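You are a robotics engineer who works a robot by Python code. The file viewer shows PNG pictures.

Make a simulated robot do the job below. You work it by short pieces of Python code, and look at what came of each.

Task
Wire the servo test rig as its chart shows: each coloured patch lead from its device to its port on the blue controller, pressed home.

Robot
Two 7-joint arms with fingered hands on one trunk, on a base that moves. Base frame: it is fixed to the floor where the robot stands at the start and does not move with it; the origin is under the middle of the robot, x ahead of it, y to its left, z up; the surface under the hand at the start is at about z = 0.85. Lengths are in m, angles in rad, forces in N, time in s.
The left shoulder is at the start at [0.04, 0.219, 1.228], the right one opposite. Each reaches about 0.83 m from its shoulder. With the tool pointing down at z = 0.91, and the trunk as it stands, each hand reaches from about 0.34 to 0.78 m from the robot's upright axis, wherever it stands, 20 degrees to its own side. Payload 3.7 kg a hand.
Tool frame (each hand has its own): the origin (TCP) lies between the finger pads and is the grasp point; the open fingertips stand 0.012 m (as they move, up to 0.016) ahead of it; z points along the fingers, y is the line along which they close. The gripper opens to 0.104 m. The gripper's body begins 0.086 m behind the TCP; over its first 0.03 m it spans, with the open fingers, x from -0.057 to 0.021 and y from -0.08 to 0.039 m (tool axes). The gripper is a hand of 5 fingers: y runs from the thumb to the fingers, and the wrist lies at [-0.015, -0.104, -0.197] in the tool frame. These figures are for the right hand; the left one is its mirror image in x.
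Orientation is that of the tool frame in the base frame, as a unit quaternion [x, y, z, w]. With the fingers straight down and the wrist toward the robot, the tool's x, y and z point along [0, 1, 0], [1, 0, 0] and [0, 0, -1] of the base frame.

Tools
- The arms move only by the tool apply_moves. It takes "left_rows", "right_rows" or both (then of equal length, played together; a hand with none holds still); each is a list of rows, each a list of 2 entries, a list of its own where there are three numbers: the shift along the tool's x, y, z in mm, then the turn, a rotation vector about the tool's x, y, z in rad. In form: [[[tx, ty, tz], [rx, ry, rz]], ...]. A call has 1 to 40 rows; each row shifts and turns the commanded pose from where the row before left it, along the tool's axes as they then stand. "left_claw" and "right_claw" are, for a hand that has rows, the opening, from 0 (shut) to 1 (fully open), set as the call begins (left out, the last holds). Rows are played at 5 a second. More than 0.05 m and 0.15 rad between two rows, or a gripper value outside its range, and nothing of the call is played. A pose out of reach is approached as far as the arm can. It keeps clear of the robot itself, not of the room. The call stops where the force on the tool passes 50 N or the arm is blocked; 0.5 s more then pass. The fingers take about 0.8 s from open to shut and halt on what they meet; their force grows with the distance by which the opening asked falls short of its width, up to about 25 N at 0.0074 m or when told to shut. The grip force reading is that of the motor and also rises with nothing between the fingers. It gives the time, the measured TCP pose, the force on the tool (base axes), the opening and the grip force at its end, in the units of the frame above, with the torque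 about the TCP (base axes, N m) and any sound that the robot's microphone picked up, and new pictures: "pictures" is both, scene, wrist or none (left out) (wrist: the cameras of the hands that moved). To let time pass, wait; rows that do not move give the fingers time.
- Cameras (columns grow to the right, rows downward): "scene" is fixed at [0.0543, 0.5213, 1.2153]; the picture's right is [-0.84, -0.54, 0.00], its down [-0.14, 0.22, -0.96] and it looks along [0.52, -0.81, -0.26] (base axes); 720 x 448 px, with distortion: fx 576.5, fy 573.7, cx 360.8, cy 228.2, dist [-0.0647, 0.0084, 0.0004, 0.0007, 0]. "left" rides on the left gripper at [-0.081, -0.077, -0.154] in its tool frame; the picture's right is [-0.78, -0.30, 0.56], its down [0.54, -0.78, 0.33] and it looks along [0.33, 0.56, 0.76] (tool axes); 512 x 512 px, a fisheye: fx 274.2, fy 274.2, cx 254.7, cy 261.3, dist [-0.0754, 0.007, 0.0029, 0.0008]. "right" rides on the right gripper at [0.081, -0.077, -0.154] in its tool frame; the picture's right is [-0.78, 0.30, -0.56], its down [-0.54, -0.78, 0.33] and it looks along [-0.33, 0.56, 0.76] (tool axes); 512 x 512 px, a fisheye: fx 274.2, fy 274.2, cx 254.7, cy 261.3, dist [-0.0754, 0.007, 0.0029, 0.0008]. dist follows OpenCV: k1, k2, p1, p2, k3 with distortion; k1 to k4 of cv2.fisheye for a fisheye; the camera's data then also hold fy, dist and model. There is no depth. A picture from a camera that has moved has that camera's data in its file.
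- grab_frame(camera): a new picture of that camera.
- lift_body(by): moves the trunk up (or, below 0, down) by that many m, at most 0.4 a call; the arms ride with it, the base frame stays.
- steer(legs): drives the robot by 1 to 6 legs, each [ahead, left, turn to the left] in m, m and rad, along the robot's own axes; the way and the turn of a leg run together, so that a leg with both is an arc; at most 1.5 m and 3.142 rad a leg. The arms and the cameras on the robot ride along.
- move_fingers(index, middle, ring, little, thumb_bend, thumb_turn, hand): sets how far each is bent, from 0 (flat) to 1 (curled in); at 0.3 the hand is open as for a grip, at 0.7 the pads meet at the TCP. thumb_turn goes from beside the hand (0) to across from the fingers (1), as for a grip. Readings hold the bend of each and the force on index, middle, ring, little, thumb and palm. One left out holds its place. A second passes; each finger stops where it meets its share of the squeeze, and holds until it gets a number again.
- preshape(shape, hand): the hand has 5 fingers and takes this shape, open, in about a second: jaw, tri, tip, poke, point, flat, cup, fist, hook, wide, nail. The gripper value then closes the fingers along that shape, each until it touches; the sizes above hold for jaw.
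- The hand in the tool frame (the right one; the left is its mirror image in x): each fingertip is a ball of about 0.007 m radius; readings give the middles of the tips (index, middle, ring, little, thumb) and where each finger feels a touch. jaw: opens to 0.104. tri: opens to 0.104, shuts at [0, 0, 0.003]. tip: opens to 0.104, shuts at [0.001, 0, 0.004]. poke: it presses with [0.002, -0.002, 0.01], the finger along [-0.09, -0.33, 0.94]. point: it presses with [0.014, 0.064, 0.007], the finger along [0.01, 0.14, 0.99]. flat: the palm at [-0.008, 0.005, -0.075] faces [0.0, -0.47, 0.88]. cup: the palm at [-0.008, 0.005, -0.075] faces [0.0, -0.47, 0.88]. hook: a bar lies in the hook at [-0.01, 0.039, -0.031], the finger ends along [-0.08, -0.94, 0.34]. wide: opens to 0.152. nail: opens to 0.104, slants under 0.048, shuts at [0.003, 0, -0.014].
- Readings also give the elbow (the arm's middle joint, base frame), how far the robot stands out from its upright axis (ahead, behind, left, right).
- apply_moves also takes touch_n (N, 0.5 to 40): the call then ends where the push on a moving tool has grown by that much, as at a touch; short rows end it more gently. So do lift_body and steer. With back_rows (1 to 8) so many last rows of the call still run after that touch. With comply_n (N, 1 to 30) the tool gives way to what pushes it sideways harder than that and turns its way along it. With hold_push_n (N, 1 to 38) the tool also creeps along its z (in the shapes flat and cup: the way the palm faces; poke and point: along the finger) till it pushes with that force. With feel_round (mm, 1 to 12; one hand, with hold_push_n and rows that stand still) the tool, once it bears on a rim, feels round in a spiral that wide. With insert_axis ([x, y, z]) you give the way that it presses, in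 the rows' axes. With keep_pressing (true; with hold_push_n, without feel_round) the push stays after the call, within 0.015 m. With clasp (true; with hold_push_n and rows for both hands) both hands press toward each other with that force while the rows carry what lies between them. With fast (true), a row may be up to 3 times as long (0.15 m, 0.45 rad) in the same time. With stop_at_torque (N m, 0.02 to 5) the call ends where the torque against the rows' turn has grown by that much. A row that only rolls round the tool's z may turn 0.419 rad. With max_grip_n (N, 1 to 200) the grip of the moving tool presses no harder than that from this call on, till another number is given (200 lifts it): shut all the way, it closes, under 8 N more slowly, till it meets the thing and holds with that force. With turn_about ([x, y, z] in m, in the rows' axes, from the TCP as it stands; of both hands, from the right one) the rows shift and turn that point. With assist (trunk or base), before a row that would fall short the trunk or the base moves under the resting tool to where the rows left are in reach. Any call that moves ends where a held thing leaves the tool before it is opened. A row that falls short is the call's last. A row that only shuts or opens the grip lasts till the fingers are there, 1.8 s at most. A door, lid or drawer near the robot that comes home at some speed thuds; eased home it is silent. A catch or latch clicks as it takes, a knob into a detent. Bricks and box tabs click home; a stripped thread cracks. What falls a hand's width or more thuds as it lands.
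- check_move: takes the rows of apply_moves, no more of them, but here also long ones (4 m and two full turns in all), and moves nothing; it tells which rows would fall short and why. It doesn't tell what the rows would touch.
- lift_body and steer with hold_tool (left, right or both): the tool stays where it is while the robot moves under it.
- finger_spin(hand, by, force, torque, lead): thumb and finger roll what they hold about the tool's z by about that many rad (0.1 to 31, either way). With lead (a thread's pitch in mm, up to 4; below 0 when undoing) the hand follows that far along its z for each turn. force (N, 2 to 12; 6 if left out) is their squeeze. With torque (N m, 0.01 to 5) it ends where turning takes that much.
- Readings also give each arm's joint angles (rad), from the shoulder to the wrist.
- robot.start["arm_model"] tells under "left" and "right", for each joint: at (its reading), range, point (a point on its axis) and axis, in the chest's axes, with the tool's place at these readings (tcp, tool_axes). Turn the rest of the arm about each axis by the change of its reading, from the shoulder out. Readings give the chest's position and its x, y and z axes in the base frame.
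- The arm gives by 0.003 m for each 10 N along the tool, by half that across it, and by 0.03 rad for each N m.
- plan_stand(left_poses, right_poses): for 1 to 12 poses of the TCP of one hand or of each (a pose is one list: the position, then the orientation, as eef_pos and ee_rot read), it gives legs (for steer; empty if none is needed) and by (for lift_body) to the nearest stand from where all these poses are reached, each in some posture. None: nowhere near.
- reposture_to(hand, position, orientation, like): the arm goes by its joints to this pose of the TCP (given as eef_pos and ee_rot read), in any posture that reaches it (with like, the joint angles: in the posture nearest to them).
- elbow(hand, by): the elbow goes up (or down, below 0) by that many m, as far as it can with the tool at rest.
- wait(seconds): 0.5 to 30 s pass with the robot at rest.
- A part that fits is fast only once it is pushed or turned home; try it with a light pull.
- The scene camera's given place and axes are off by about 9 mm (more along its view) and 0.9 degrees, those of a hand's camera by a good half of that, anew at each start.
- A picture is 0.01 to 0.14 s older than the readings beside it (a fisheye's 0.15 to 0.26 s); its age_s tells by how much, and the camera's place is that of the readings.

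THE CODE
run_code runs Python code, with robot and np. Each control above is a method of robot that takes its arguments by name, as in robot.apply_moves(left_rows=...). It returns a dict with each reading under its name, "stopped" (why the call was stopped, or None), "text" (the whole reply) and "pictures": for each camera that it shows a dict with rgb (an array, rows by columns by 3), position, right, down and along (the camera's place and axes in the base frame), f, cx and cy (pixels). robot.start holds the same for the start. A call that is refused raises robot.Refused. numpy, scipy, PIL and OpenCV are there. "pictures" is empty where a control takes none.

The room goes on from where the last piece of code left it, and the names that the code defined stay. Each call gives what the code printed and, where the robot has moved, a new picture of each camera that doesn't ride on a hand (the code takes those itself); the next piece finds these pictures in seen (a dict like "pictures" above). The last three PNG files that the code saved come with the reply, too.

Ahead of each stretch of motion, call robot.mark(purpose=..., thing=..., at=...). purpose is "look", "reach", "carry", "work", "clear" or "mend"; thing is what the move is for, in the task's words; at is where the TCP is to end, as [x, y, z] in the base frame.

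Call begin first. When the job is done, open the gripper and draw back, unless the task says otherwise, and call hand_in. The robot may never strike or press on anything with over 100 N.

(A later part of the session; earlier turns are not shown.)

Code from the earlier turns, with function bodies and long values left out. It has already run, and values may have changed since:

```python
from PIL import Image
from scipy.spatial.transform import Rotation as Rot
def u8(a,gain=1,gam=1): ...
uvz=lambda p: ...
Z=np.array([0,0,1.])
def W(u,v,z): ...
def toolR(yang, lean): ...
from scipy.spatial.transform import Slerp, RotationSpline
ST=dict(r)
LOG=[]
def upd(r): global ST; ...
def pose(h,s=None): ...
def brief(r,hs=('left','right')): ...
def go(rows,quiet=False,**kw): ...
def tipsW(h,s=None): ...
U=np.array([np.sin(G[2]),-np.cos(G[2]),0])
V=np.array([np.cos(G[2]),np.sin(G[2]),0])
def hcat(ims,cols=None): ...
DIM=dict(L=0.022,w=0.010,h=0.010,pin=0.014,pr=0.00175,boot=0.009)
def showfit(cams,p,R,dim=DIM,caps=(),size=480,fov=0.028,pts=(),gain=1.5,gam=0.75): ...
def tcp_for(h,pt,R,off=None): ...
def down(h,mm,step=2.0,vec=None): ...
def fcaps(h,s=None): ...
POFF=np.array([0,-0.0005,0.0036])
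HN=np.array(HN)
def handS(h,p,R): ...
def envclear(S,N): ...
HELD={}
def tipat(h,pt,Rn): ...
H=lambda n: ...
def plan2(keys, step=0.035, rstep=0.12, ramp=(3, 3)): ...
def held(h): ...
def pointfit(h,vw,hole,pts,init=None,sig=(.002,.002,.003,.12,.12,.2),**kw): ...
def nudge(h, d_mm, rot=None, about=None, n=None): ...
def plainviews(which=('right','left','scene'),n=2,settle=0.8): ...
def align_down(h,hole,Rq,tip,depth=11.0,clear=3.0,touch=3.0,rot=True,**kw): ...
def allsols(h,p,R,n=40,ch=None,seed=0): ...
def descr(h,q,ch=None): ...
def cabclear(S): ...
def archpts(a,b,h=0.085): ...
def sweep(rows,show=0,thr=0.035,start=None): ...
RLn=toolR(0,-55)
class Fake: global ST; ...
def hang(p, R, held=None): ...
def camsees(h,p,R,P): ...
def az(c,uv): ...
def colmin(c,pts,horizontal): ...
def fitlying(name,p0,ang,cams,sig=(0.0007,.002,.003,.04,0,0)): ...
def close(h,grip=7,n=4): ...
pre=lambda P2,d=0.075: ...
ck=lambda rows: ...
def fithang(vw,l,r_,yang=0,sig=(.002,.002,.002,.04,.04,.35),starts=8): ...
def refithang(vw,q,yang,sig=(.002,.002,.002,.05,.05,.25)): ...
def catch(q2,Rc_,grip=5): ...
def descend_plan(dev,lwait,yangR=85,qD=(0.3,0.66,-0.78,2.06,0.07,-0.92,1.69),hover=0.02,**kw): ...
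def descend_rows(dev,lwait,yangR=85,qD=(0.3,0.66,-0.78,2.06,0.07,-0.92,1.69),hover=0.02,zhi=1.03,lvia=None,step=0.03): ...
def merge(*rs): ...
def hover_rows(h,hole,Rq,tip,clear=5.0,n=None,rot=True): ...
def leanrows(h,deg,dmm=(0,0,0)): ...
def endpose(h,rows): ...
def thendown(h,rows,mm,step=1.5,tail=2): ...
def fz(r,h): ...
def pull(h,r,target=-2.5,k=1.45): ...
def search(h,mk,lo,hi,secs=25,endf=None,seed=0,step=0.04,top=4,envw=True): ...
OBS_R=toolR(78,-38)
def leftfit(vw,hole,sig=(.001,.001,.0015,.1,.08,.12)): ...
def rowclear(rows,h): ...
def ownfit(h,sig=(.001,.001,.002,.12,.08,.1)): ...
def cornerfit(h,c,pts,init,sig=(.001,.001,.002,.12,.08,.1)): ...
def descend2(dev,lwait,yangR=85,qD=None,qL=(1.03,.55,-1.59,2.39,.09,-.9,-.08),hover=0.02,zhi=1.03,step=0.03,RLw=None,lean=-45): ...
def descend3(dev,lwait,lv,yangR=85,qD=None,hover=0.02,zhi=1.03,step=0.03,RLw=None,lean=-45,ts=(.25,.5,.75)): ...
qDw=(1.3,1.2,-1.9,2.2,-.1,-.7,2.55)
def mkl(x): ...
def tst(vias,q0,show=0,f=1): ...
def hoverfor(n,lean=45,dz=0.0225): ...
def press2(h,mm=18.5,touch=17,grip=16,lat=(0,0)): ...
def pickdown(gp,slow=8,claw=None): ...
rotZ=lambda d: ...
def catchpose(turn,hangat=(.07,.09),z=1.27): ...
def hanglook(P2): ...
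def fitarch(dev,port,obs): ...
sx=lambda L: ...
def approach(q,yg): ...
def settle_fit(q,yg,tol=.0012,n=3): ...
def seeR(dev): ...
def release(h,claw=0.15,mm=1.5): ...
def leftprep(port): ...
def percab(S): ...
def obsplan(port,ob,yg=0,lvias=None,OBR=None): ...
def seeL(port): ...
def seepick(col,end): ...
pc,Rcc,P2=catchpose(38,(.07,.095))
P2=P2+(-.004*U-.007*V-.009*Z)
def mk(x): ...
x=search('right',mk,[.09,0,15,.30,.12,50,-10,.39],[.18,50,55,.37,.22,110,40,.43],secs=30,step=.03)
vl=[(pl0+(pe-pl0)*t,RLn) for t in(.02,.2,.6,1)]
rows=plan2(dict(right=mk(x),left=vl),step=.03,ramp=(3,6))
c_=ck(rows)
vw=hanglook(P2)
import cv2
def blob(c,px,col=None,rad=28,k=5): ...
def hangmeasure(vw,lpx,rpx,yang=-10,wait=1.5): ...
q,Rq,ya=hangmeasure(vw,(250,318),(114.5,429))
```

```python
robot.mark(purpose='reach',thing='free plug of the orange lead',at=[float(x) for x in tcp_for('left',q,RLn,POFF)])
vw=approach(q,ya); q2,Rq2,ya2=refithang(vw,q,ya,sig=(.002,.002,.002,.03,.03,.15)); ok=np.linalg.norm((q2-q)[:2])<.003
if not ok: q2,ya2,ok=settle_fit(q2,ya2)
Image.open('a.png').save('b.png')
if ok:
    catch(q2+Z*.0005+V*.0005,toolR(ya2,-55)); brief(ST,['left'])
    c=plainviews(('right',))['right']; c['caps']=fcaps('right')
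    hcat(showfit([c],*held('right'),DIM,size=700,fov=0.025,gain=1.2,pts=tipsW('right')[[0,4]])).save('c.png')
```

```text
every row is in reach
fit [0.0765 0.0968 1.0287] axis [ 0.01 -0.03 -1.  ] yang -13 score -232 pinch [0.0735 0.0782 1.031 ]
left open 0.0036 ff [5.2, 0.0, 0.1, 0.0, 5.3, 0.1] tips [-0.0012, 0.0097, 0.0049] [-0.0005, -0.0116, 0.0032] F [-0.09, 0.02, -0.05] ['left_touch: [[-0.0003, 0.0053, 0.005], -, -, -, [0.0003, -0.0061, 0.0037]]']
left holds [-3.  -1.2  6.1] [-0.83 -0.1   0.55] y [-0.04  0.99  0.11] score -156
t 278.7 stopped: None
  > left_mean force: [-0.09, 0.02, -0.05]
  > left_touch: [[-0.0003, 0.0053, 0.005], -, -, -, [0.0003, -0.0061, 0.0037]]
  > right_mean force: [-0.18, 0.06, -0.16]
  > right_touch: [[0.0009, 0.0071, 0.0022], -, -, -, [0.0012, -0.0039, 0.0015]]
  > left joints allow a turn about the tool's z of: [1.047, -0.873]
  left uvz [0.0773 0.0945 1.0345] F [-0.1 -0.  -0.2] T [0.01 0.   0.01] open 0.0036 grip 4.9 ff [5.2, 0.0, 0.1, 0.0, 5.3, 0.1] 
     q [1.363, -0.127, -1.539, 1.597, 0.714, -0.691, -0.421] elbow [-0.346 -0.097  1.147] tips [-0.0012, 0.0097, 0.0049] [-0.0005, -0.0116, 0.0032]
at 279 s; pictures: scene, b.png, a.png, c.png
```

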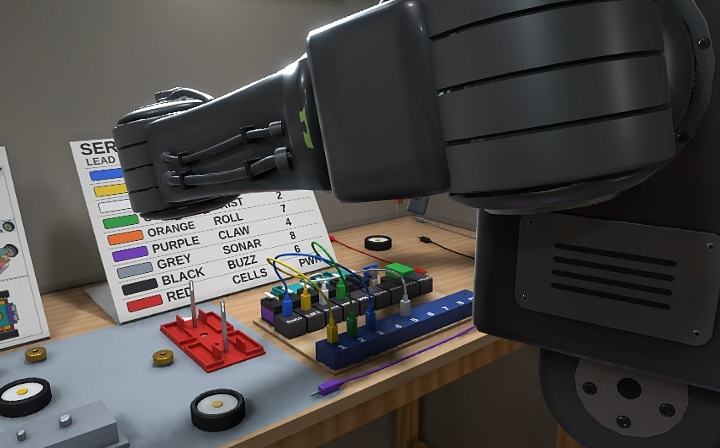

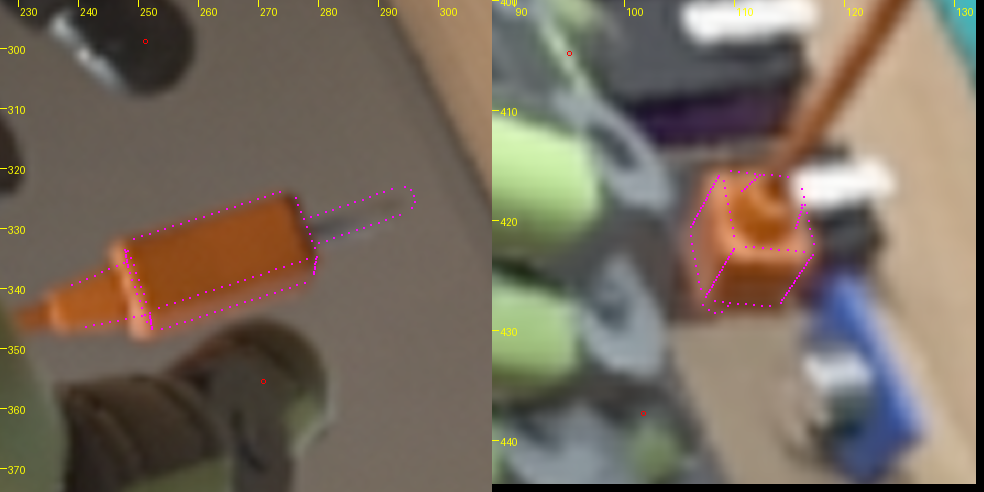

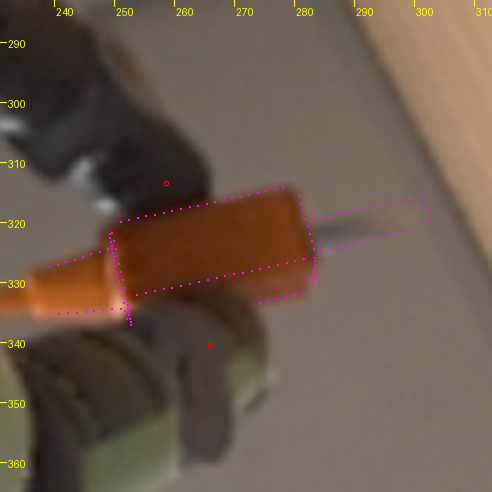

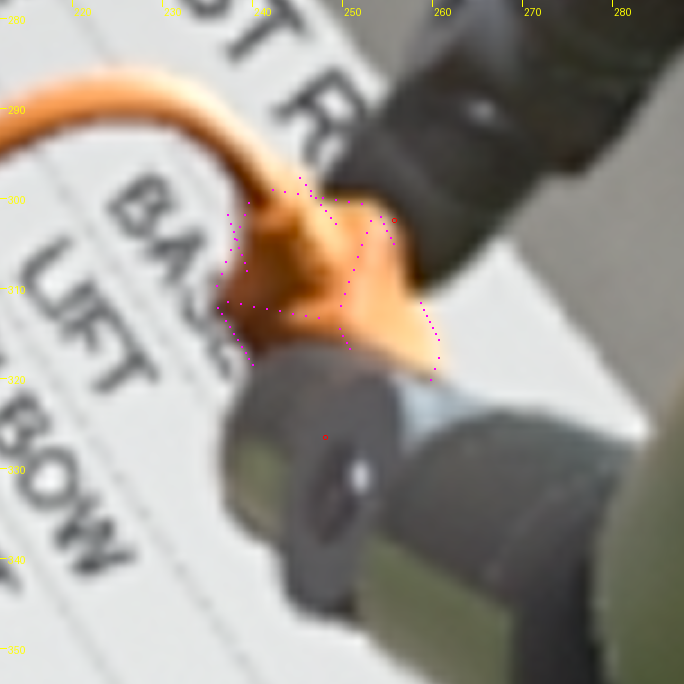

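```python
cornerfit('right',c,[((1,-1,-1),(255,300.7)),((1,1,-1),(250.5,314)),((-1,1,-1),(236.8,312)),((1,-1,1),(261.3,317)),('boot',(242,299.5))],HELD['right'],sig=(.001,.0007,.001,.08,.2,.06))
lw=W(-.062,-.035,.96); lv=[(W(.06,.07,1.04),toolR(-8,-55)),(W(.03,.03,1.045),RLn),(W(-.015,-.01,1.04),RLn)]
for yg in(78,85):
    for dz in(-.005,-.015):
        pT,RT=tipat('right',H('D5')+Z*dz,toolR(yg,-45)); S=handS('right',pT,RT); print(yg,dz,envclear(S,HN)[:4],cabclear(S)[:2],'lean %.0f'%np.degrees(np.arccos(-RT[2,2])))
rows=descend3('D5',lw,lv,yangR=78,qD=qDw,hover=.012); st=sweep(rows); c_=ck(rows); print(c_); assert c_.startswith('every')
print('left cam sees',camsees('left',*st['left'][:2],H('D5')),camsees('left',*st['left'][:2],H('D5')+Z*.027))
assert abs(st['left'][2][4])<1
robot.mark(purpose='carry',thing='orange lead to the ROLL socket',at=[float(x) for x in st['right'][0]])
r=go(rows)
vw,q,Rq,tip=seeR('D5')
```

```text
[-0.2  0.7  0.1  0.1 -0.  -0.1  0.1 -0.2  0.1 -0.4] right holds [1.  0.7 4.8] [-0.75 -0.    0.66] y [-0.01 -1.   -0.02]
78 -0.005 [(0.011, 'sonar', 'ring'), (0.012, 'servo', 'index'), (0.014, 'dev', 'index'), (0.02, 'horn', 'index')] (0.025, 'green') lean 49
78 -0.015 [(0.004, 'dev', 'index'), (0.005, 'servo', 'index'), (0.006, 'sonar', 'middle'), (0.015, 'horn', 'index')] (0.025, 'green') lean 49
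85 -0.005 [(0.006, 'sonar', 'ring'), (0.011, 'servo', 'index'), (0.014, 'dev', 'index'), (0.018, 'horn', 'index')] (0.026, 'green') lean 49
85 -0.015 [(0.001, 'sonar', 'ring'), (0.004, 'dev', 'index'), (0.005, 'servo', 'index'), (0.011, 'horn', 'middle')] (0.026, 'green') lean 49
  rows 19 near: [(0.023, 'r:sonar', 'little', 18), (0.025, 'r:lead', 'green', 'thumb', 17), (0.027, 'r:servo', 'index', 18), (0.029, 'r:horn', 'index', 18), (0.031, 'r:dev', 'index', 18)]
  end right [ 1.02  1.39 -1.67  2.23 -0.14 -0.6   2.62] elbow [ 0.38 -0.13  1.17] min margin 0.15
  end left [ 1.06  0.31 -1.64  2.35  0.05 -1.1   0.01] elbow [-0.47 -0.17  1.06] min margin 0.13
  sep [0.24 0.19 0.16 0.17 0.17 0.17 0.17]
every row is in reach
left cam sees [332. 298.] [313. 303.]
t 283.0 stopped: None
  > left_touch: [[-0.0011, 0.0042, 0.0037], -, -, -, [-0.0002, -0.0059, 0.0043]]
  > right_touch: [[0.0004, 0.0066, 0.0018], -, -, -, [0.0004, -0.0037, 0.0017]]
  > left joints allow a turn about the tool's z of: [1.92, -1.571]
  > right joints allow a turn about the tool's z of: [1.92, -0.349]
  right uvz [0.0062 0.1103 0.9206] F [-0.7  0.4 -0.5] T [-0.02  0.01  0.01] open 0.0122 grip 20.3 ff [15.5, 0.1, 0.0, 0.1, 15.4, 0.0] 
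     q [0.946, 1.391, -1.592, 2.22, -0.129, -0.592, 2.594] elbow [ 0.378 -0.139  1.173] tips [0.0008, 0.0098, 0.0027] [0.0008, -0.009, 0.0015]
  left uvz [-0.0611 -0.0378  0.9892] F [-0.  -0.2  0.7] T [ 0.01 -0.03 -0.01] open 0.0032 grip 5.3 ff [5.1, 0.0, 0.0, 0.0, 5.0, 0.0] 
     q [1.063, 0.309, -1.662, 2.344, 0.016, -1.091, 0.028] elbow [-0.469 -0.17   1.066] tips [-0.0012, 0.0097, 0.0049] [-0.0005, -0.0116, 0.0032]
  cam [-1.7  0.   1.1  0.2  0.3  1.7] C3(0.88 2.2,1.2 r0.3) C5(0.77 2.9,1.3 r0.3) C6(0.96 3.2,0.8 r0.2) C7(0.97 3.2,0.6 r0.2) D1(0.96 0.8,0.6 r0.2) D2(0.92 1.3,0.7 r0.1) D3(0.94 1.8,0.7 r0.2) D4(0.95 1.8,0.7 r0.2) D5(0.75 2.2,0.7 r0.2)
  cam [ 0.7 -0.4  0.5  0.3  1.3 -0.1] C3(0.97 -0.8,0.7 r0.0) C4(0.99 -0.8,0.7 r0.1) C5(0.99 -0.8,0.3 r0.2) C6(0.98 -0.8,0.4 r0.1) C7(0.98 -0.8,0.5 r0.2) D1(0.78 -0.6,1.3 r0.7) D2(0.96 -0.7,0.8 r0.2) D3(0.95 -0.9,0.3 r0.3) D5(0.85 -0.4,1.2 r0.8) D6(0.83 -0.6,0.9 r0.5) D7(0.73 -4.5,-8.4 r9.5) D8(0.93 -0.7,0.2 r0.1) D9(0.91 -1.0,-0.3 r0.6)
right axis [ 0.004 -0.001 -1.   ] | tip-hole mm [ 1.5  2.1 11.3] | in tool [1.  0.7 4.8] [-0.75 -0.    0.66] y [-0.01 -1.   -0.02]
at 283 s; pictures: scene, a.png, b.png
```

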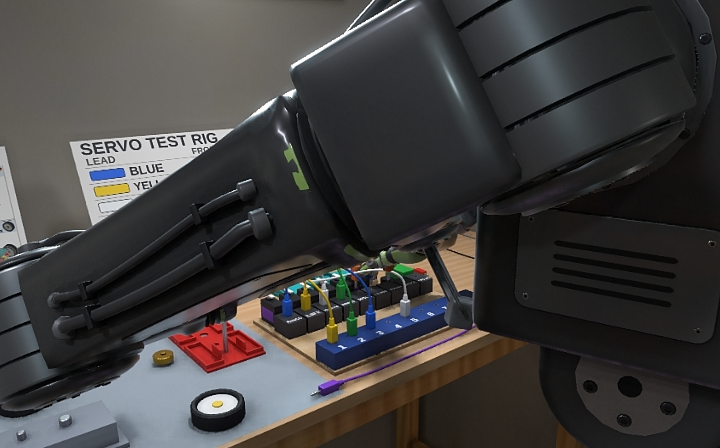

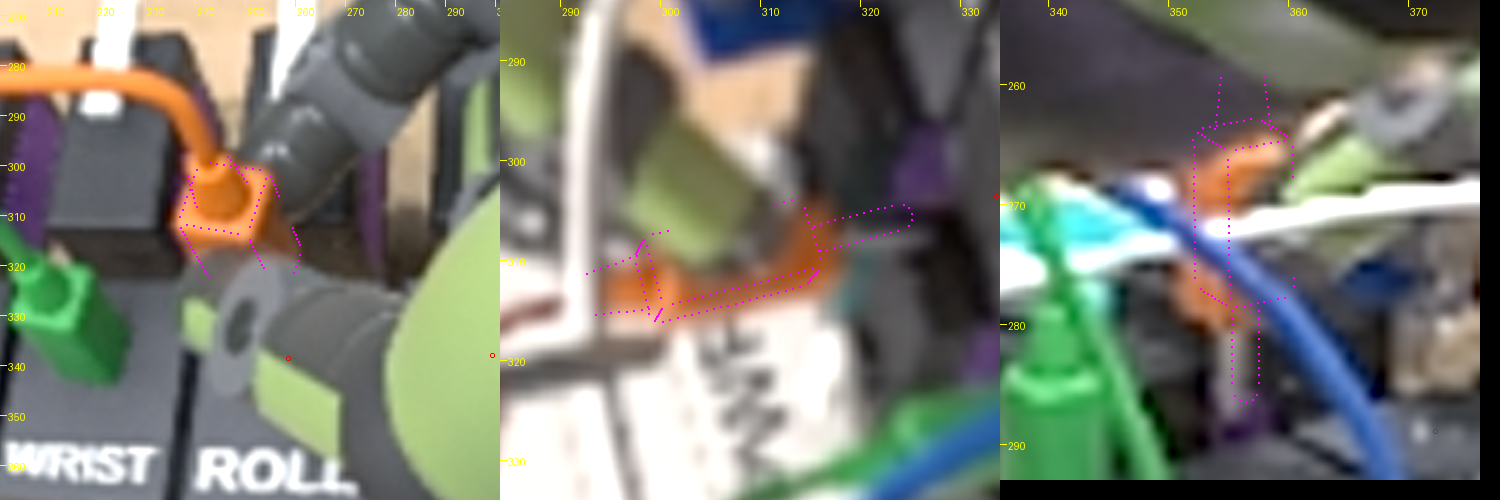

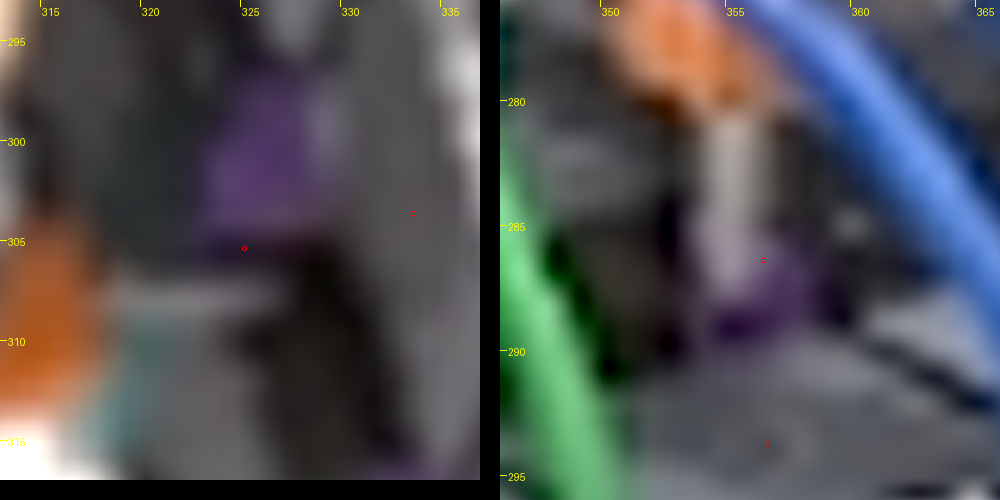

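```python
q,Rq,tip=pointfit('right',vw,'D5',[('left','tip',(325.8,307.1),.45),('left','neck',(317.3,308.5),.6),('scene','tip',(355.4,286.9),.25),('scene','neck',(355.2,279.4),.4)],sig=(.002,.002,.002,.05,.05,.05),save=None,store=False)
robot.mark(purpose='work',thing='orange plug into the ROLL socket',at=[float(x) for x in pose('right')[0]-Z*.026])
r=align_down('right','D5',Rq,tip,depth=8,rot=False)
vw,q,Rq,tip=seeR('D5')
```

```text
resid [('l', 'tip', [(0.2), (-0.3)]), ('l', 'neck', [(-0.6), (0.5)]), ('s', 'tip', [(-0.1), (0.1)]), ('s', 'neck', [(0.2), (-0.4)])]
right axis [-0.005  0.015 -1.   ] | tip-hole mm [-0.3  2.8  8.9] | in tool [0.3 0.7 7.6] [-0.75  0.01  0.67] y [-0.03 -1.   -0.01]
t 285.3 stopped: stopped in row 9 (right hand): the force on the tool changed by as much as was asked; the commanded pose now lies on the row's line, as far along as the tool got
  > left_touch: [[-0.0007, 0.0048, 0.0037], -, -, -, [-0.0014, -0.006, 0.0035]]
  > right_touch: [[0.0019, 0.008, 0.0016], -, -, -, [-0.0004, -0.0042, 0.0019]]
  > right joints allow a turn about the tool's z of: [1.92, -0.349]
  > stopped in row 9 (right hand): the force on the tool changed by as much as was asked; the commanded pose now lies on the row's line, as far along as the tool got
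  right uvz [0.0045 0.1061 0.9095] F [ 0.7 -1.  -0.3] T [-0.02 -0.02 -0.01] open 0.0122 grip 19.9 ff [15.7, 0.0, 0.0, 0.0, 15.9, 0.0] 
     q [0.913, 1.372, -1.59, 2.204, -0.178, -0.599, 2.627] elbow [ 0.376 -0.13   1.165] tips [0.0008, 0.0098, 0.0027] [-0.0001, -0.0091, 0.0019]
tip now (by arm) mm [-3.   0.7 -1.6]
  cam [-0.3 -0.3  2.   0.4  1.3  0.3] C3(0.87 -0.3,1.7 r0.3) C5(0.77 0.4,2.3 r0.3) C6(0.96 0.7,2.1 r0.2) C7(0.97 0.8,2.1 r0.1) D1(0.95 -1.3,0.7 r0.5) D2(0.92 -0.7,1.1 r0.1) D3(0.94 -0.7,1.3 r0.1) D4(0.94 -0.2,1.3 r0.1)
  cam [ 1.2  0.   1.3  1.7  0.1 -0.1] C3(0.97 -0.6,0.6 r0.1) C4(0.99 -0.6,0.4 r0.1) C5(0.99 -0.7,0.2 r0.1) C6(0.98 -0.8,0.1 r0.1) C7(0.98 -0.8,0.1 r0.1) D1(0.79 -0.4,1.7 r0.7) D2(0.96 -0.6,0.9 r0.1) D3(0.94 -0.6,0.9 r0.1) D5(0.81 -0.2,1.6 r1.1) D6(0.83 -0.5,0.9 r0.4) D8(0.92 -0.6,0.1 r0.2) D9(0.92 -0.7,0.2 r0.1)
right axis [ 0.003 -0.004 -1.   ] | tip-hole mm [0.3 0.1 0. ] | in tool [1.  0.7 4.8] [-0.75 -0.    0.66] y [-0.01 -1.   -0.02]
at 285 s; pictures: scene, a.png, b.png
```

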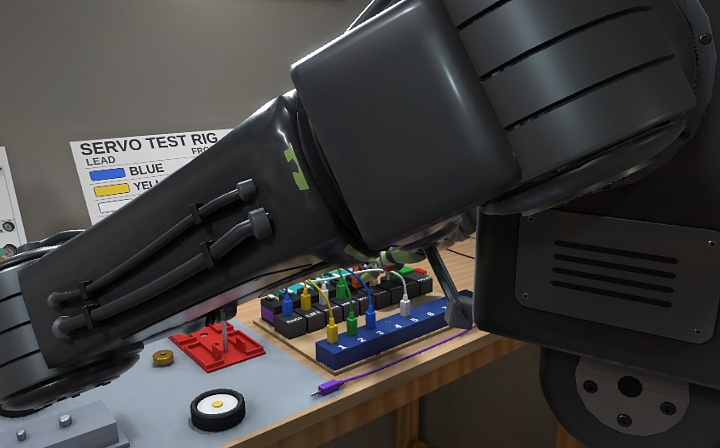

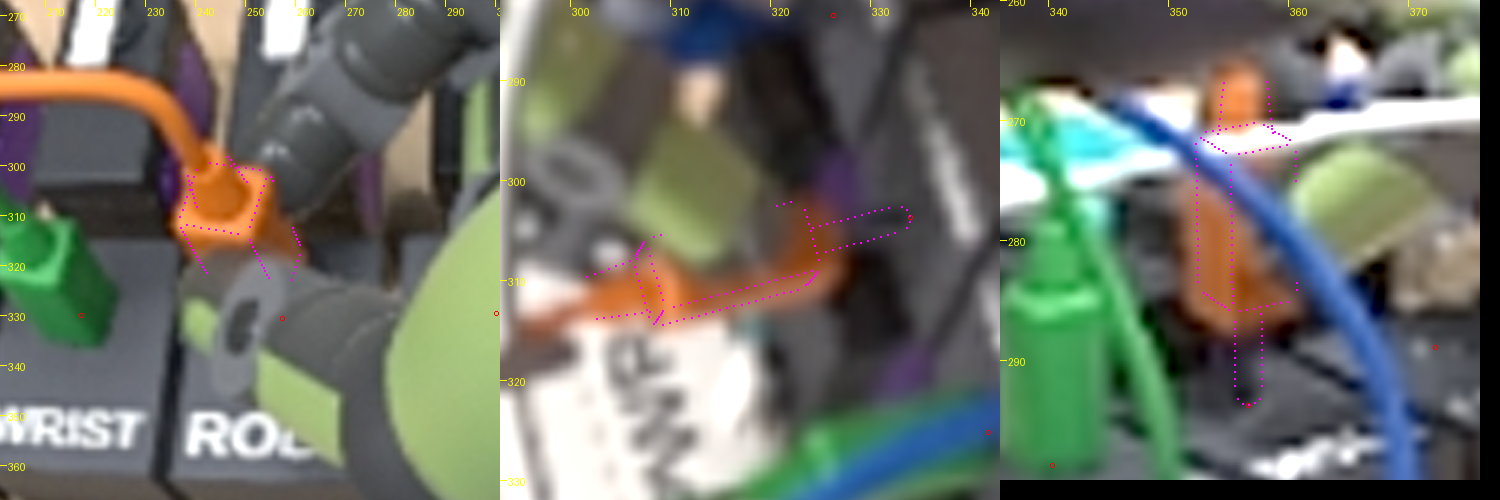

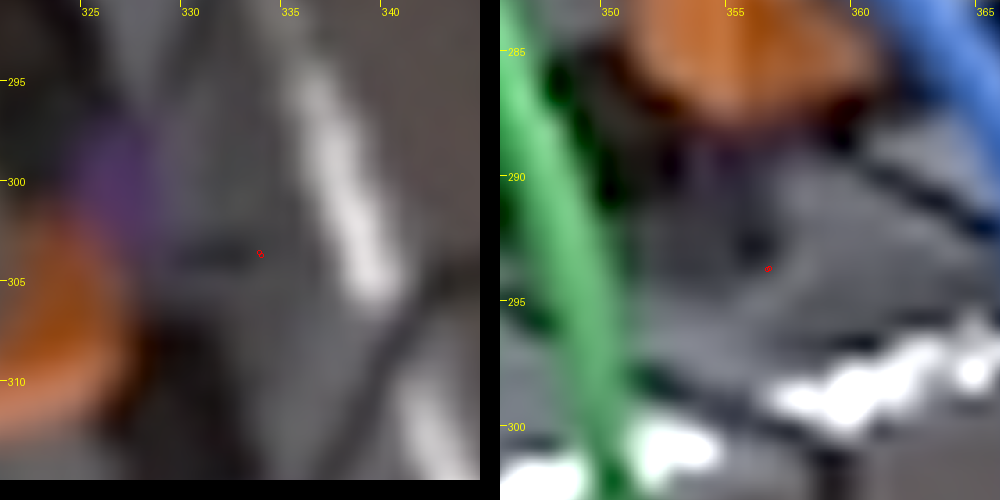

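```python
z0=uvz(pose('right')[0])
rows=nudge('right',(0.4,0,-1),n=1); rows['right_rows']+=down('right',5,1.25)['right_rows']
r=go(rows,touch_n=3.5); print(np.round((uvz(pose('right')[0])-z0)*1000,1))
vw,q,Rq,tip=seeR('D5')
```

```text
t 287.1 stopped: stopped in row 5 (right hand): the force on the tool changed by as much as was asked; the commanded pose now lies on the row's line, as far along as the tool got
  > left_touch: [[-0.0006, 0.0049, 0.0037], -, -, -, [0.0006, -0.0059, 0.0043]]
  > right_touch: [[0.0004, 0.0071, 0.0022], -, -, -, [-0.0003, -0.0035, 0.002]]
  > right joints allow a turn about the tool's z of: [1.92, -0.349]
  > stopped in row 5 (right hand): the force on the tool changed by as much as was asked; the commanded pose now lies on the row's line, as far along as the tool got
  right uvz [0.0063 0.1049 0.905 ] F [ 0.3 -0.6 -1.5] T [ 0.01  0.   -0.03] open 0.0122 grip 20.0 ff [15.7, 0.0, 0.0, 0.1, 15.9, 0.0] 
     q [0.899, 1.368, -1.588, 2.197, -0.197, -0.597, 2.639] elbow [ 0.378 -0.132  1.161] tips [0.0008, 0.0098, 0.0027] [-0.0001, -0.0091, 0.0019]
[ 1.7 -0.5 -4.4]
  cam [-0.6 -0.2  0.9  0.2  1.1  1.1] C3(0.87 0.7,1.2 r0.2) C5(0.78 1.2,1.3 r0.4) C6(0.96 1.2,0.9 r0.2) C7(0.97 1.2,0.8 r0.1) D1(0.95 -0.4,0.3 r0.5) D2(0.92 0.2,0.7 r0.1) D3(0.94 0.2,0.8 r0.1) D4(0.94 0.3,0.8 r0.1) D5(0.77 0.2,0.8 r0.4)
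  cam [ 1.2 -0.   1.3  1.7  0.2  0. ] C3(0.97 -0.6,0.7 r0.1) C4(0.99 -0.7,0.4 r0.1) C5(0.99 -0.7,0.2 r0.1) C6(0.99 -0.8,0.2 r0.1) C7(0.97 -0.8,0.2 r0.1) D1(0.79 -0.5,1.4 r0.3) D2(0.96 -0.6,0.9 r0.1) D3(0.93 -0.5,1.2 r0.4) D5(0.82 -0.2,1.8 r1.3) D6(0.76 -0.5,1.0 r0.5) D8(0.92 -0.7,0.1 r0.3) D9(0.91 -0.7,0.1 r0.2)
right axis [ 0.004 -0.003 -1.   ] | tip-hole mm [ 0.7 -1.  -3.4] | in tool [1.  0.7 4.8] [-0.75 -0.    0.66] y [-0.01 -1.   -0.02]
at 287 s; pictures: scene, a.png, b.png
```

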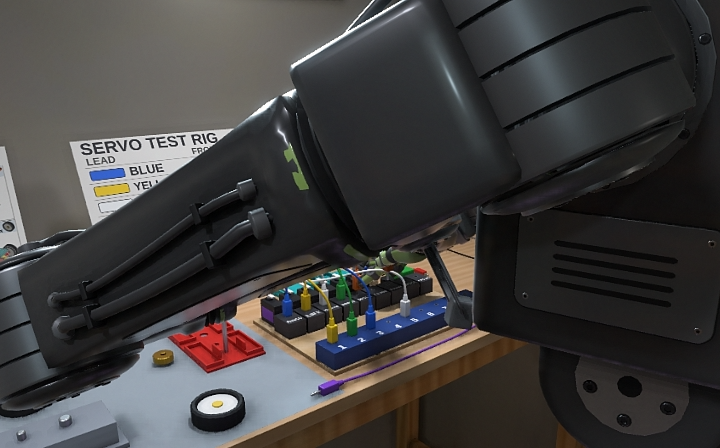

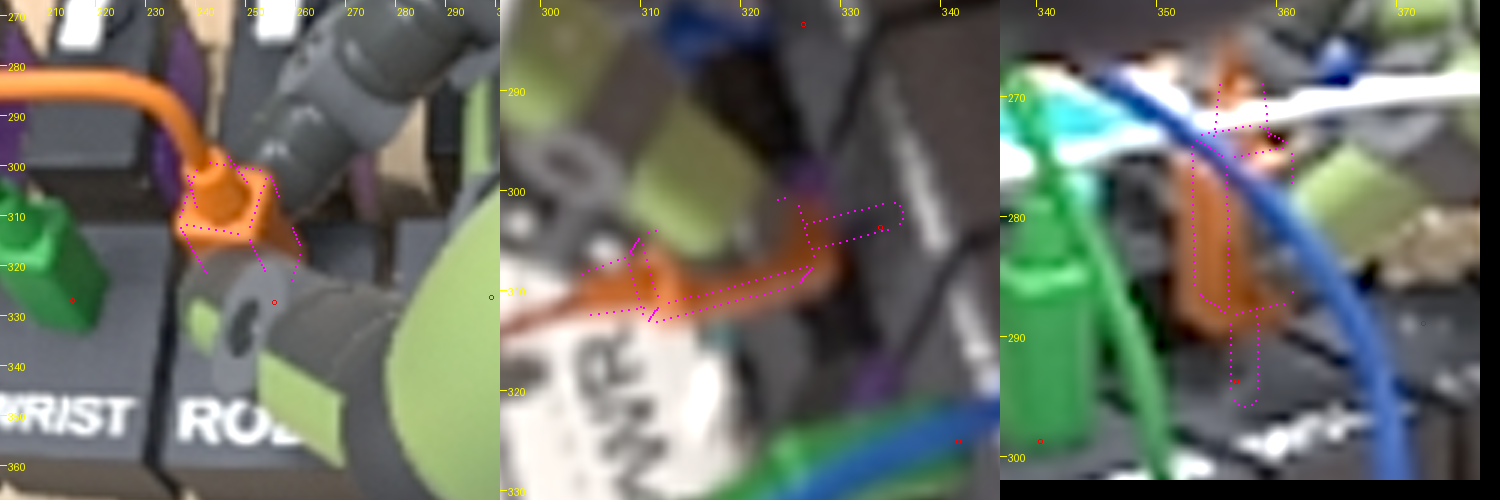

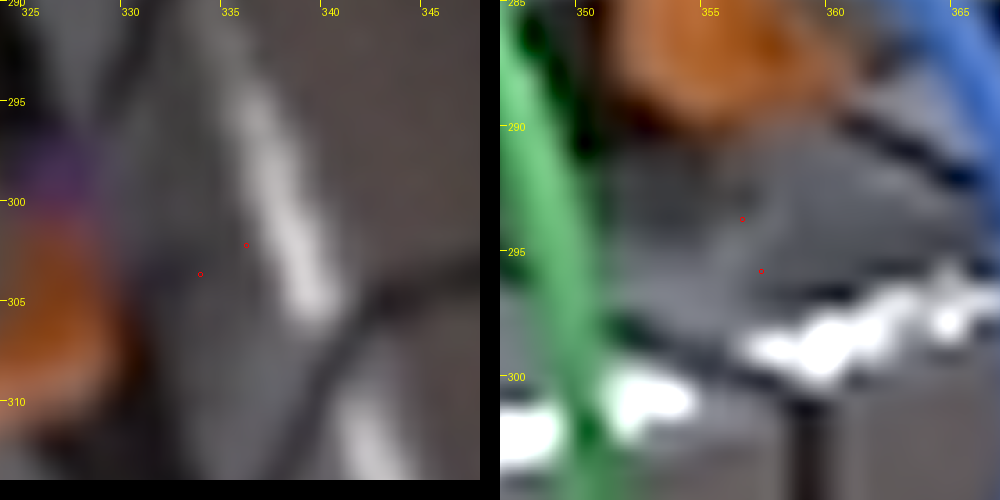

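```python
r=press2('right',18,17,20)
if 'snap' in r['text']: r=pull('right',r,k=1.4)
```

```text
t 290.3 stopped: None
  > left_mean force: [0.11, 0.16, 0.18]
  > left_touch: [[-0.0016, 0.0047, 0.0042], -, -, -, [0.0002, -0.0062, 0.0045]]
  > right_mean force: [-2.05, -2.06, 13.76]
  > right_touch: [[0.002, 0.0067, 0.0025], -, -, -, [0.0024, -0.0041, 0.0019]]
  > right joints allow a turn about the tool's z of: [2.967, -0.349]
  > heard: snap
  right uvz [0.0066 0.1062 0.8955] F [ 3.2 -0.6 12.5] T [0.03 0.02 0.02] open 0.0125 grip 19.8 ff [17.3, 0.0, 0.0, 0.0, 18.4, 0.0] 
     q [0.855, 1.349, -1.574, 2.162, -0.278, -0.586, 2.697] elbow [ 0.377 -0.13   1.153] tips [0.0017, 0.0102, 0.003] [0.0019, -0.0088, 0.0022]
went [ 1.4  1.1 -9.7]
  from 13.8 N up 11.0: force [-1.62, -1.05, -2.97] rose 2.8 []
at 292 s; pictures: scene
```

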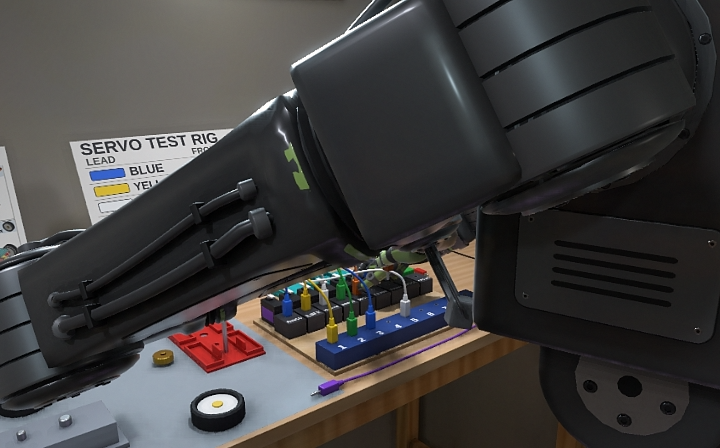

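```python
ob=W(.255,.11,.96)
robot.mark(purpose='clear',thing='orange plug in the ROLL socket',at=[float(x) for x in ob])
r=release('right',0.15); brief(r,['right'])
leftprep('C7')
def obsplan2(port,ob,lv,yg=0,OBR=None,step=.025):
    OBR=OBS_R if OBR is None else OBR
    p,R=pose('right'); pT,RT=tipat('left',H(port)+Z*.007,toolR(yg,-55)); sl=Slerp([0,1],Rot.from_matrix([R,OBR]))
    a=p+(ob-p)*.4; a[2]=.955; b=p+(ob-p)*.8; b[2]=.96
    vr=[(p-R[:,2]*.025,R),(a,sl(.6).as_matrix()),(b,OBR),(ob,OBR)]
    rows=plan2(dict(right=vr,left=lv(*pose('left'),pT,RT)),step=step); st=sweep(rows); print(ck(rows)); print('right cam sees',camsees('right',ob,OBR,H(port)),camsees('right',ob,OBR,H(port)+Z*.04)); print(rowclear(rows,'left'))
    return rows,st
rows,st=obsplan2('C7',ob,lambda p,R,pT,RT:[(p,R),(W(-.015,-.035,.985),RT),(pT+Z*.03-V*.014-U*.015,RT),(pT,RT)])
for yg in(105,115,125):
    for ln in(35,45):
        R_=toolR(yg,ln); p_=tcp_for('right',W(.117,-.052,.857),R_,np.array([0,0,.004])); print(yg,ln,envclear(handS('right',p_,R_),HN)[:2],cabclear(handS('right',p_,R_))[:2])
        for s_ in allsols('right',p_,R_,n=20)[:4]: print('   ',descr('right',s_))
```

```text
t 293.4 stopped: None
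  > left_touch: [[-0.0014, 0.0055, 0.0037], -, -, -, [-0.0007, -0.0067, 0.0039]]
  > right_touch: [[0.0008, 0.0071, 0.0025], -, -, -, [0.0008, -0.0038, 0.002]]
  > right joints allow a turn about the tool's z of: [2.967, -0.349]
  right uvz [0.0053 0.1062 0.8971] F [ 0.1 -0.5  0.3] T [ 0.01 -0.01 -0.02] open 0.0185 grip 1.0 ff [0.5, 0.0, 0.0, 0.1, 0.9, 0.1] 
     q [0.866, 1.353, -1.574, 2.175, -0.236, -0.593, 2.665] elbow [ 0.374 -0.129  1.156] tips [0.001, 0.0139, 0.0021] [-0.0004, -0.0105, 0.0022]
  cam [ 0.7 -0.1  0.5  0.2  0.7  0.4] C3(0.97 -0.6,0.3 r0.1) C4(0.99 -0.6,0.3 r0.1) C5(0.99 -0.6,0.1 r0.1) C6(0.98 -0.8,-0.0 r0.1) C7(0.98 -0.8,-0.1 r0.1) C8(0.95 -0.7,-0.1 r0.1) C9(0.93 -0.6,0.3 r0.4) D5(0.75 -0.0,1.8 r1.7) D8(0.90 -0.8,-0.4 r0.5) D9(0.89 -0.6,0.2 r0.1)
left plug: change [-0.3 -0.6  0.4] [-1.7 -2.4 -2.3] score -265 | axis [ 0.031 -0.03  -0.999] | tip-hole mm [-128.   -36.4   77.4] | in tool [-3.6 -1.8  6. ] [-0.85 -0.06  0.52]
  rows 14 near: [(0.011, 'r:servo', 'index', 0), (0.012, 'r:dev', 'index', 0), (0.012, 'r:sonar', 'ring', 0), (0.02, 'r:horn', 'index', 0), (0.026, 'l:trunk', 8), (0.029, 'r:bat', 'little', 0), (0.03, 'l:ctrl', 'thumb', 13), (0.031, 'r:lead', 'green', 'thumb', 0)]
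  end right [ 0.41  1.96 -1.17  1.91  0.69  0.19  1.81] elbow [ 0.4  -0.23  1.31] min margin 0.28
  end left [ 0.92 -0.1  -1.76  1.81 -0.15 -1.    0.06] elbow [-0.34 -0.15  1.02] min margin 0.17
  sep [0.18 0.19 0.19 0.2  0.22]
every row is in reach
right cam sees [ 75. 408.] [ 53. 401.]
[(0.04, 'bl', 'thu'), (0.04, 'bl', 'thu'), (0.041, 'bl', 'thu'), (0.042, 'bl', 'thu'), (0.047, 'bl', 'thu'), (0.045, 'wh', 'thu'), (0.04, 'wh', 'thu'), (0.036, 'wh', 'thu'), (0.035, 'wh', 'thu'), (0.037, 'wh', 'thu'), (0.04, 'wh', 'thu'), (0.04, 'wh', 'thu'), (0.04, 'wh', 'thu'), (0.039, 'wh', 'thu')]
105 35 [(-0.003, 'ctrl', 'index'), (0.001, 'table', 'index')] (0.053, 'white')
105 45 [(-0.004, 'ctrl', 'index'), (0.001, 'table', 'index')] (0.047, 'white')
    [-0.65 -0.13 -0.2   2.47  2.21  1.15  2.97] elbow [ 0.11 -0.46  0.95] margin 0.03 clear (0.147, 'table') trunk -0.00
    [-0.68 -0.33 -0.11  2.47 -0.91 -0.98 -0.32] elbow [ 0.05 -0.48  0.97] margin 0.04 clear (0.147, 'table') trunk -0.04
    [-0.58  0.12 -0.31  2.47 -0.92 -1.37  0.  ] elbow [ 0.18 -0.42  0.94] margin 0.04 clear (0.147, 'table') trunk 0.01
    [-0.12  0.75 -0.89  2.47 -0.65 -1.96  0.57] elbow [ 0.3  -0.24  0.97] margin 0.04 clear (0.138, 'table') trunk 0.02
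115 35 [(0.001, 'table', 'index'), (0.002, 'ctrl', 'index')] (0.059, 'white')
115 45 [(0.001, 'table', 'index'), (0.003, 'ctrl', 'index')] (0.056, 'white')
125 35 [(0.001, 'table', 'index'), (0.007, 'ctrl', 'index')] (0.067, 'white')
125 45 [(0.001, 'table', 'index'), (0.009, 'ctrl', 'index')] (0.067, 'white')
at 293 s; pictures: scene, a.png
```

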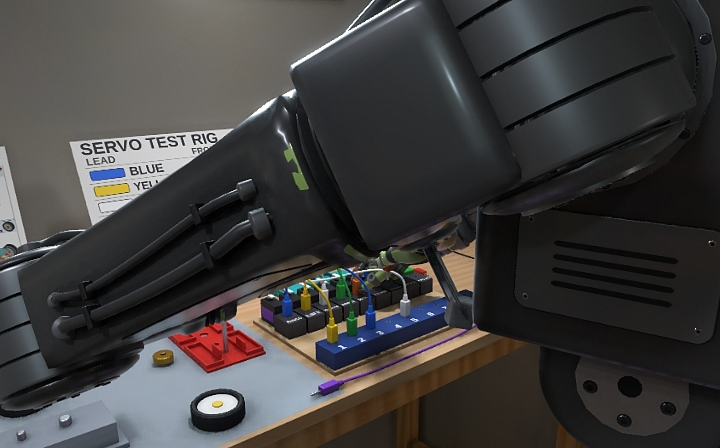

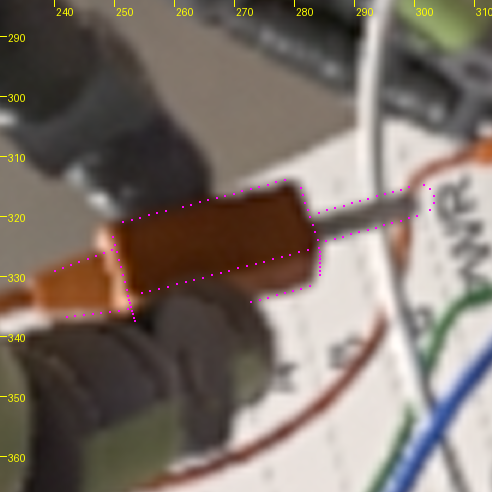

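```python
ob=W(.225,.10,.96); OB2=toolR(78,-33)
rows,st=obsplan2('C7',ob,lambda p,R,pT,RT:[(p,R),(W(-.015,-.035,.985),RT),(pT+Z*.03-V*.014-U*.015,RT),(pT,RT)],OBR=OB2)
robot.mark(purpose='carry',thing='orange plug to controller port 7',at=[float(x) for x in st['left'][0]])
r=go(rows,right_claw=0.24)
vw,q,Rq,tip=seeL('C7')
hcat([Image.fromarray(u8(vw[k]['rgb'])) for k in('right','left')]).save('c.png')
```

```text
rows 13 near: [(0.011, 'r:servo', 'index', 0), (0.012, 'r:dev', 'index', 0), (0.012, 'r:sonar', 'ring', 0), (0.02, 'r:horn', 'index', 0), (0.026, 'l:trunk', 7), (0.029, 'r:bat', 'little', 0), (0.03, 'l:ctrl', 'thumb', 12), (0.031, 'r:lead', 'green', 'thumb', 0)]
  end right [ 0.58  1.94 -1.23  2.06  1.04 -0.07  1.4 ] elbow [ 0.41 -0.24  1.3 ] min margin 0.25
  end left [ 0.92 -0.1  -1.76  1.81 -0.15 -1.    0.06] elbow [-0.34 -0.15  1.02] min margin 0.17
  sep [0.18 0.18 0.18 0.18 0.19]
every row is in reach
right cam sees [ 86. 404.] [ 65. 398.]
[(0.04, 'bl', 'thu'), (0.04, 'bl', 'thu'), (0.041, 'bl', 'thu'), (0.043, 'bl', 'thu'), (0.047, 'wh', 'ind'), (0.043, 'wh', 'thu'), (0.038, 'wh', 'thu'), (0.035, 'wh', 'thu'), (0.036, 'wh', 'thu'), (0.039, 'wh', 'thu'), (0.04, 'wh', 'thu'), (0.04, 'wh', 'thu'), (0.039, 'wh', 'thu')]
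t 297.1 stopped: None
  > left_touch: [[-0.0008, 0.0046, 0.0042], -, -, -, [0.0007, -0.0052, 0.0043]]
  > left joints allow a turn about the tool's z of: [1.222, -0.873]
  > right joints allow a turn about the tool's z of: [2.443, -6.283]
  right uvz [0.2242 0.1005 0.9608] F [0.2 0.2 0.2] T [-0.02  0.02 -0.01] open 0.0252 grip 0.1 ff [0.0, 0.1, 0.0, 0.0, 0.0, 0.1] 
     q [0.606, 1.946, -1.23, 2.08, 1.011, -0.094, 1.426] elbow [ 0.404 -0.245  1.299] tips [-0.0002, 0.0184, 0.0029] [0.0001, -0.0195, 0.003]
  left uvz [ 0.0668 -0.0047  0.9191] F [0.9 0.4 0.5] T [-0.02 -0.02  0.  ] open 0.0028 grip 5.0 ff [5.3, 0.1, 0.1, 0.0, 5.4, 0.0] 
     q [0.759, -0.079, -1.628, 1.822, -0.159, -0.986, -0.152] elbow [-0.339 -0.185  0.985] tips [-0.0016, 0.0088, 0.0055] [0.0003, -0.012, 0.0039]
  cam [-0.2 -0.1  0.9  0.1  0.9  1.1] C6(0.85 -0.1,1.2 r0.6) C9(0.99 -0.1,0.8 r0.1) D5(0.98 -0.7,0.4 r0.2) D6(0.99 -0.4,0.4 r0.1) D7(0.99 -0.3,0.6 r0.2) D8(0.98 -0.4,0.4 r0.1) D9(0.92 -0.3,0.3 r0.2)
  cam [ 0.4 -0.5 -0.4  0.4  1.6  0.6] C3(0.97 -1.1,0.2 r0.1) C4(0.99 -1.3,0.3 r0.1) C5(0.94 -1.1,0.1 r0.4) C6(0.97 -1.2,0.8 r0.2) C7(0.93 -1.3,0.7 r0.1) C8(0.95 -1.3,0.7 r0.1) C9(0.91 -1.0,0.7 r0.1) D6(0.90 -0.9,0.3 r0.1) D7(0.80 -0.9,0.3 r0.1)
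left plug: change [ 0.2  0.2 -0.1] [ 0.2 -0.1 -1. ] score -198 | axis [-0.009 -0.001 -1.   ] | tip-hole mm [ 0.4 -1.   6.3] | in tool [-3.4 -1.7  6.1] [-0.86 -0.07  0.51]
left axis [-0.009 -0.001 -1.   ] | tip-hole mm [ 0.4 -1.   6.3] | in tool [-3.4 -1.7  6.1] [-0.86 -0.07  0.51] y [0.01 0.99 0.15]
at 297 s; pictures: scene, a.png, b.png, c.png
```

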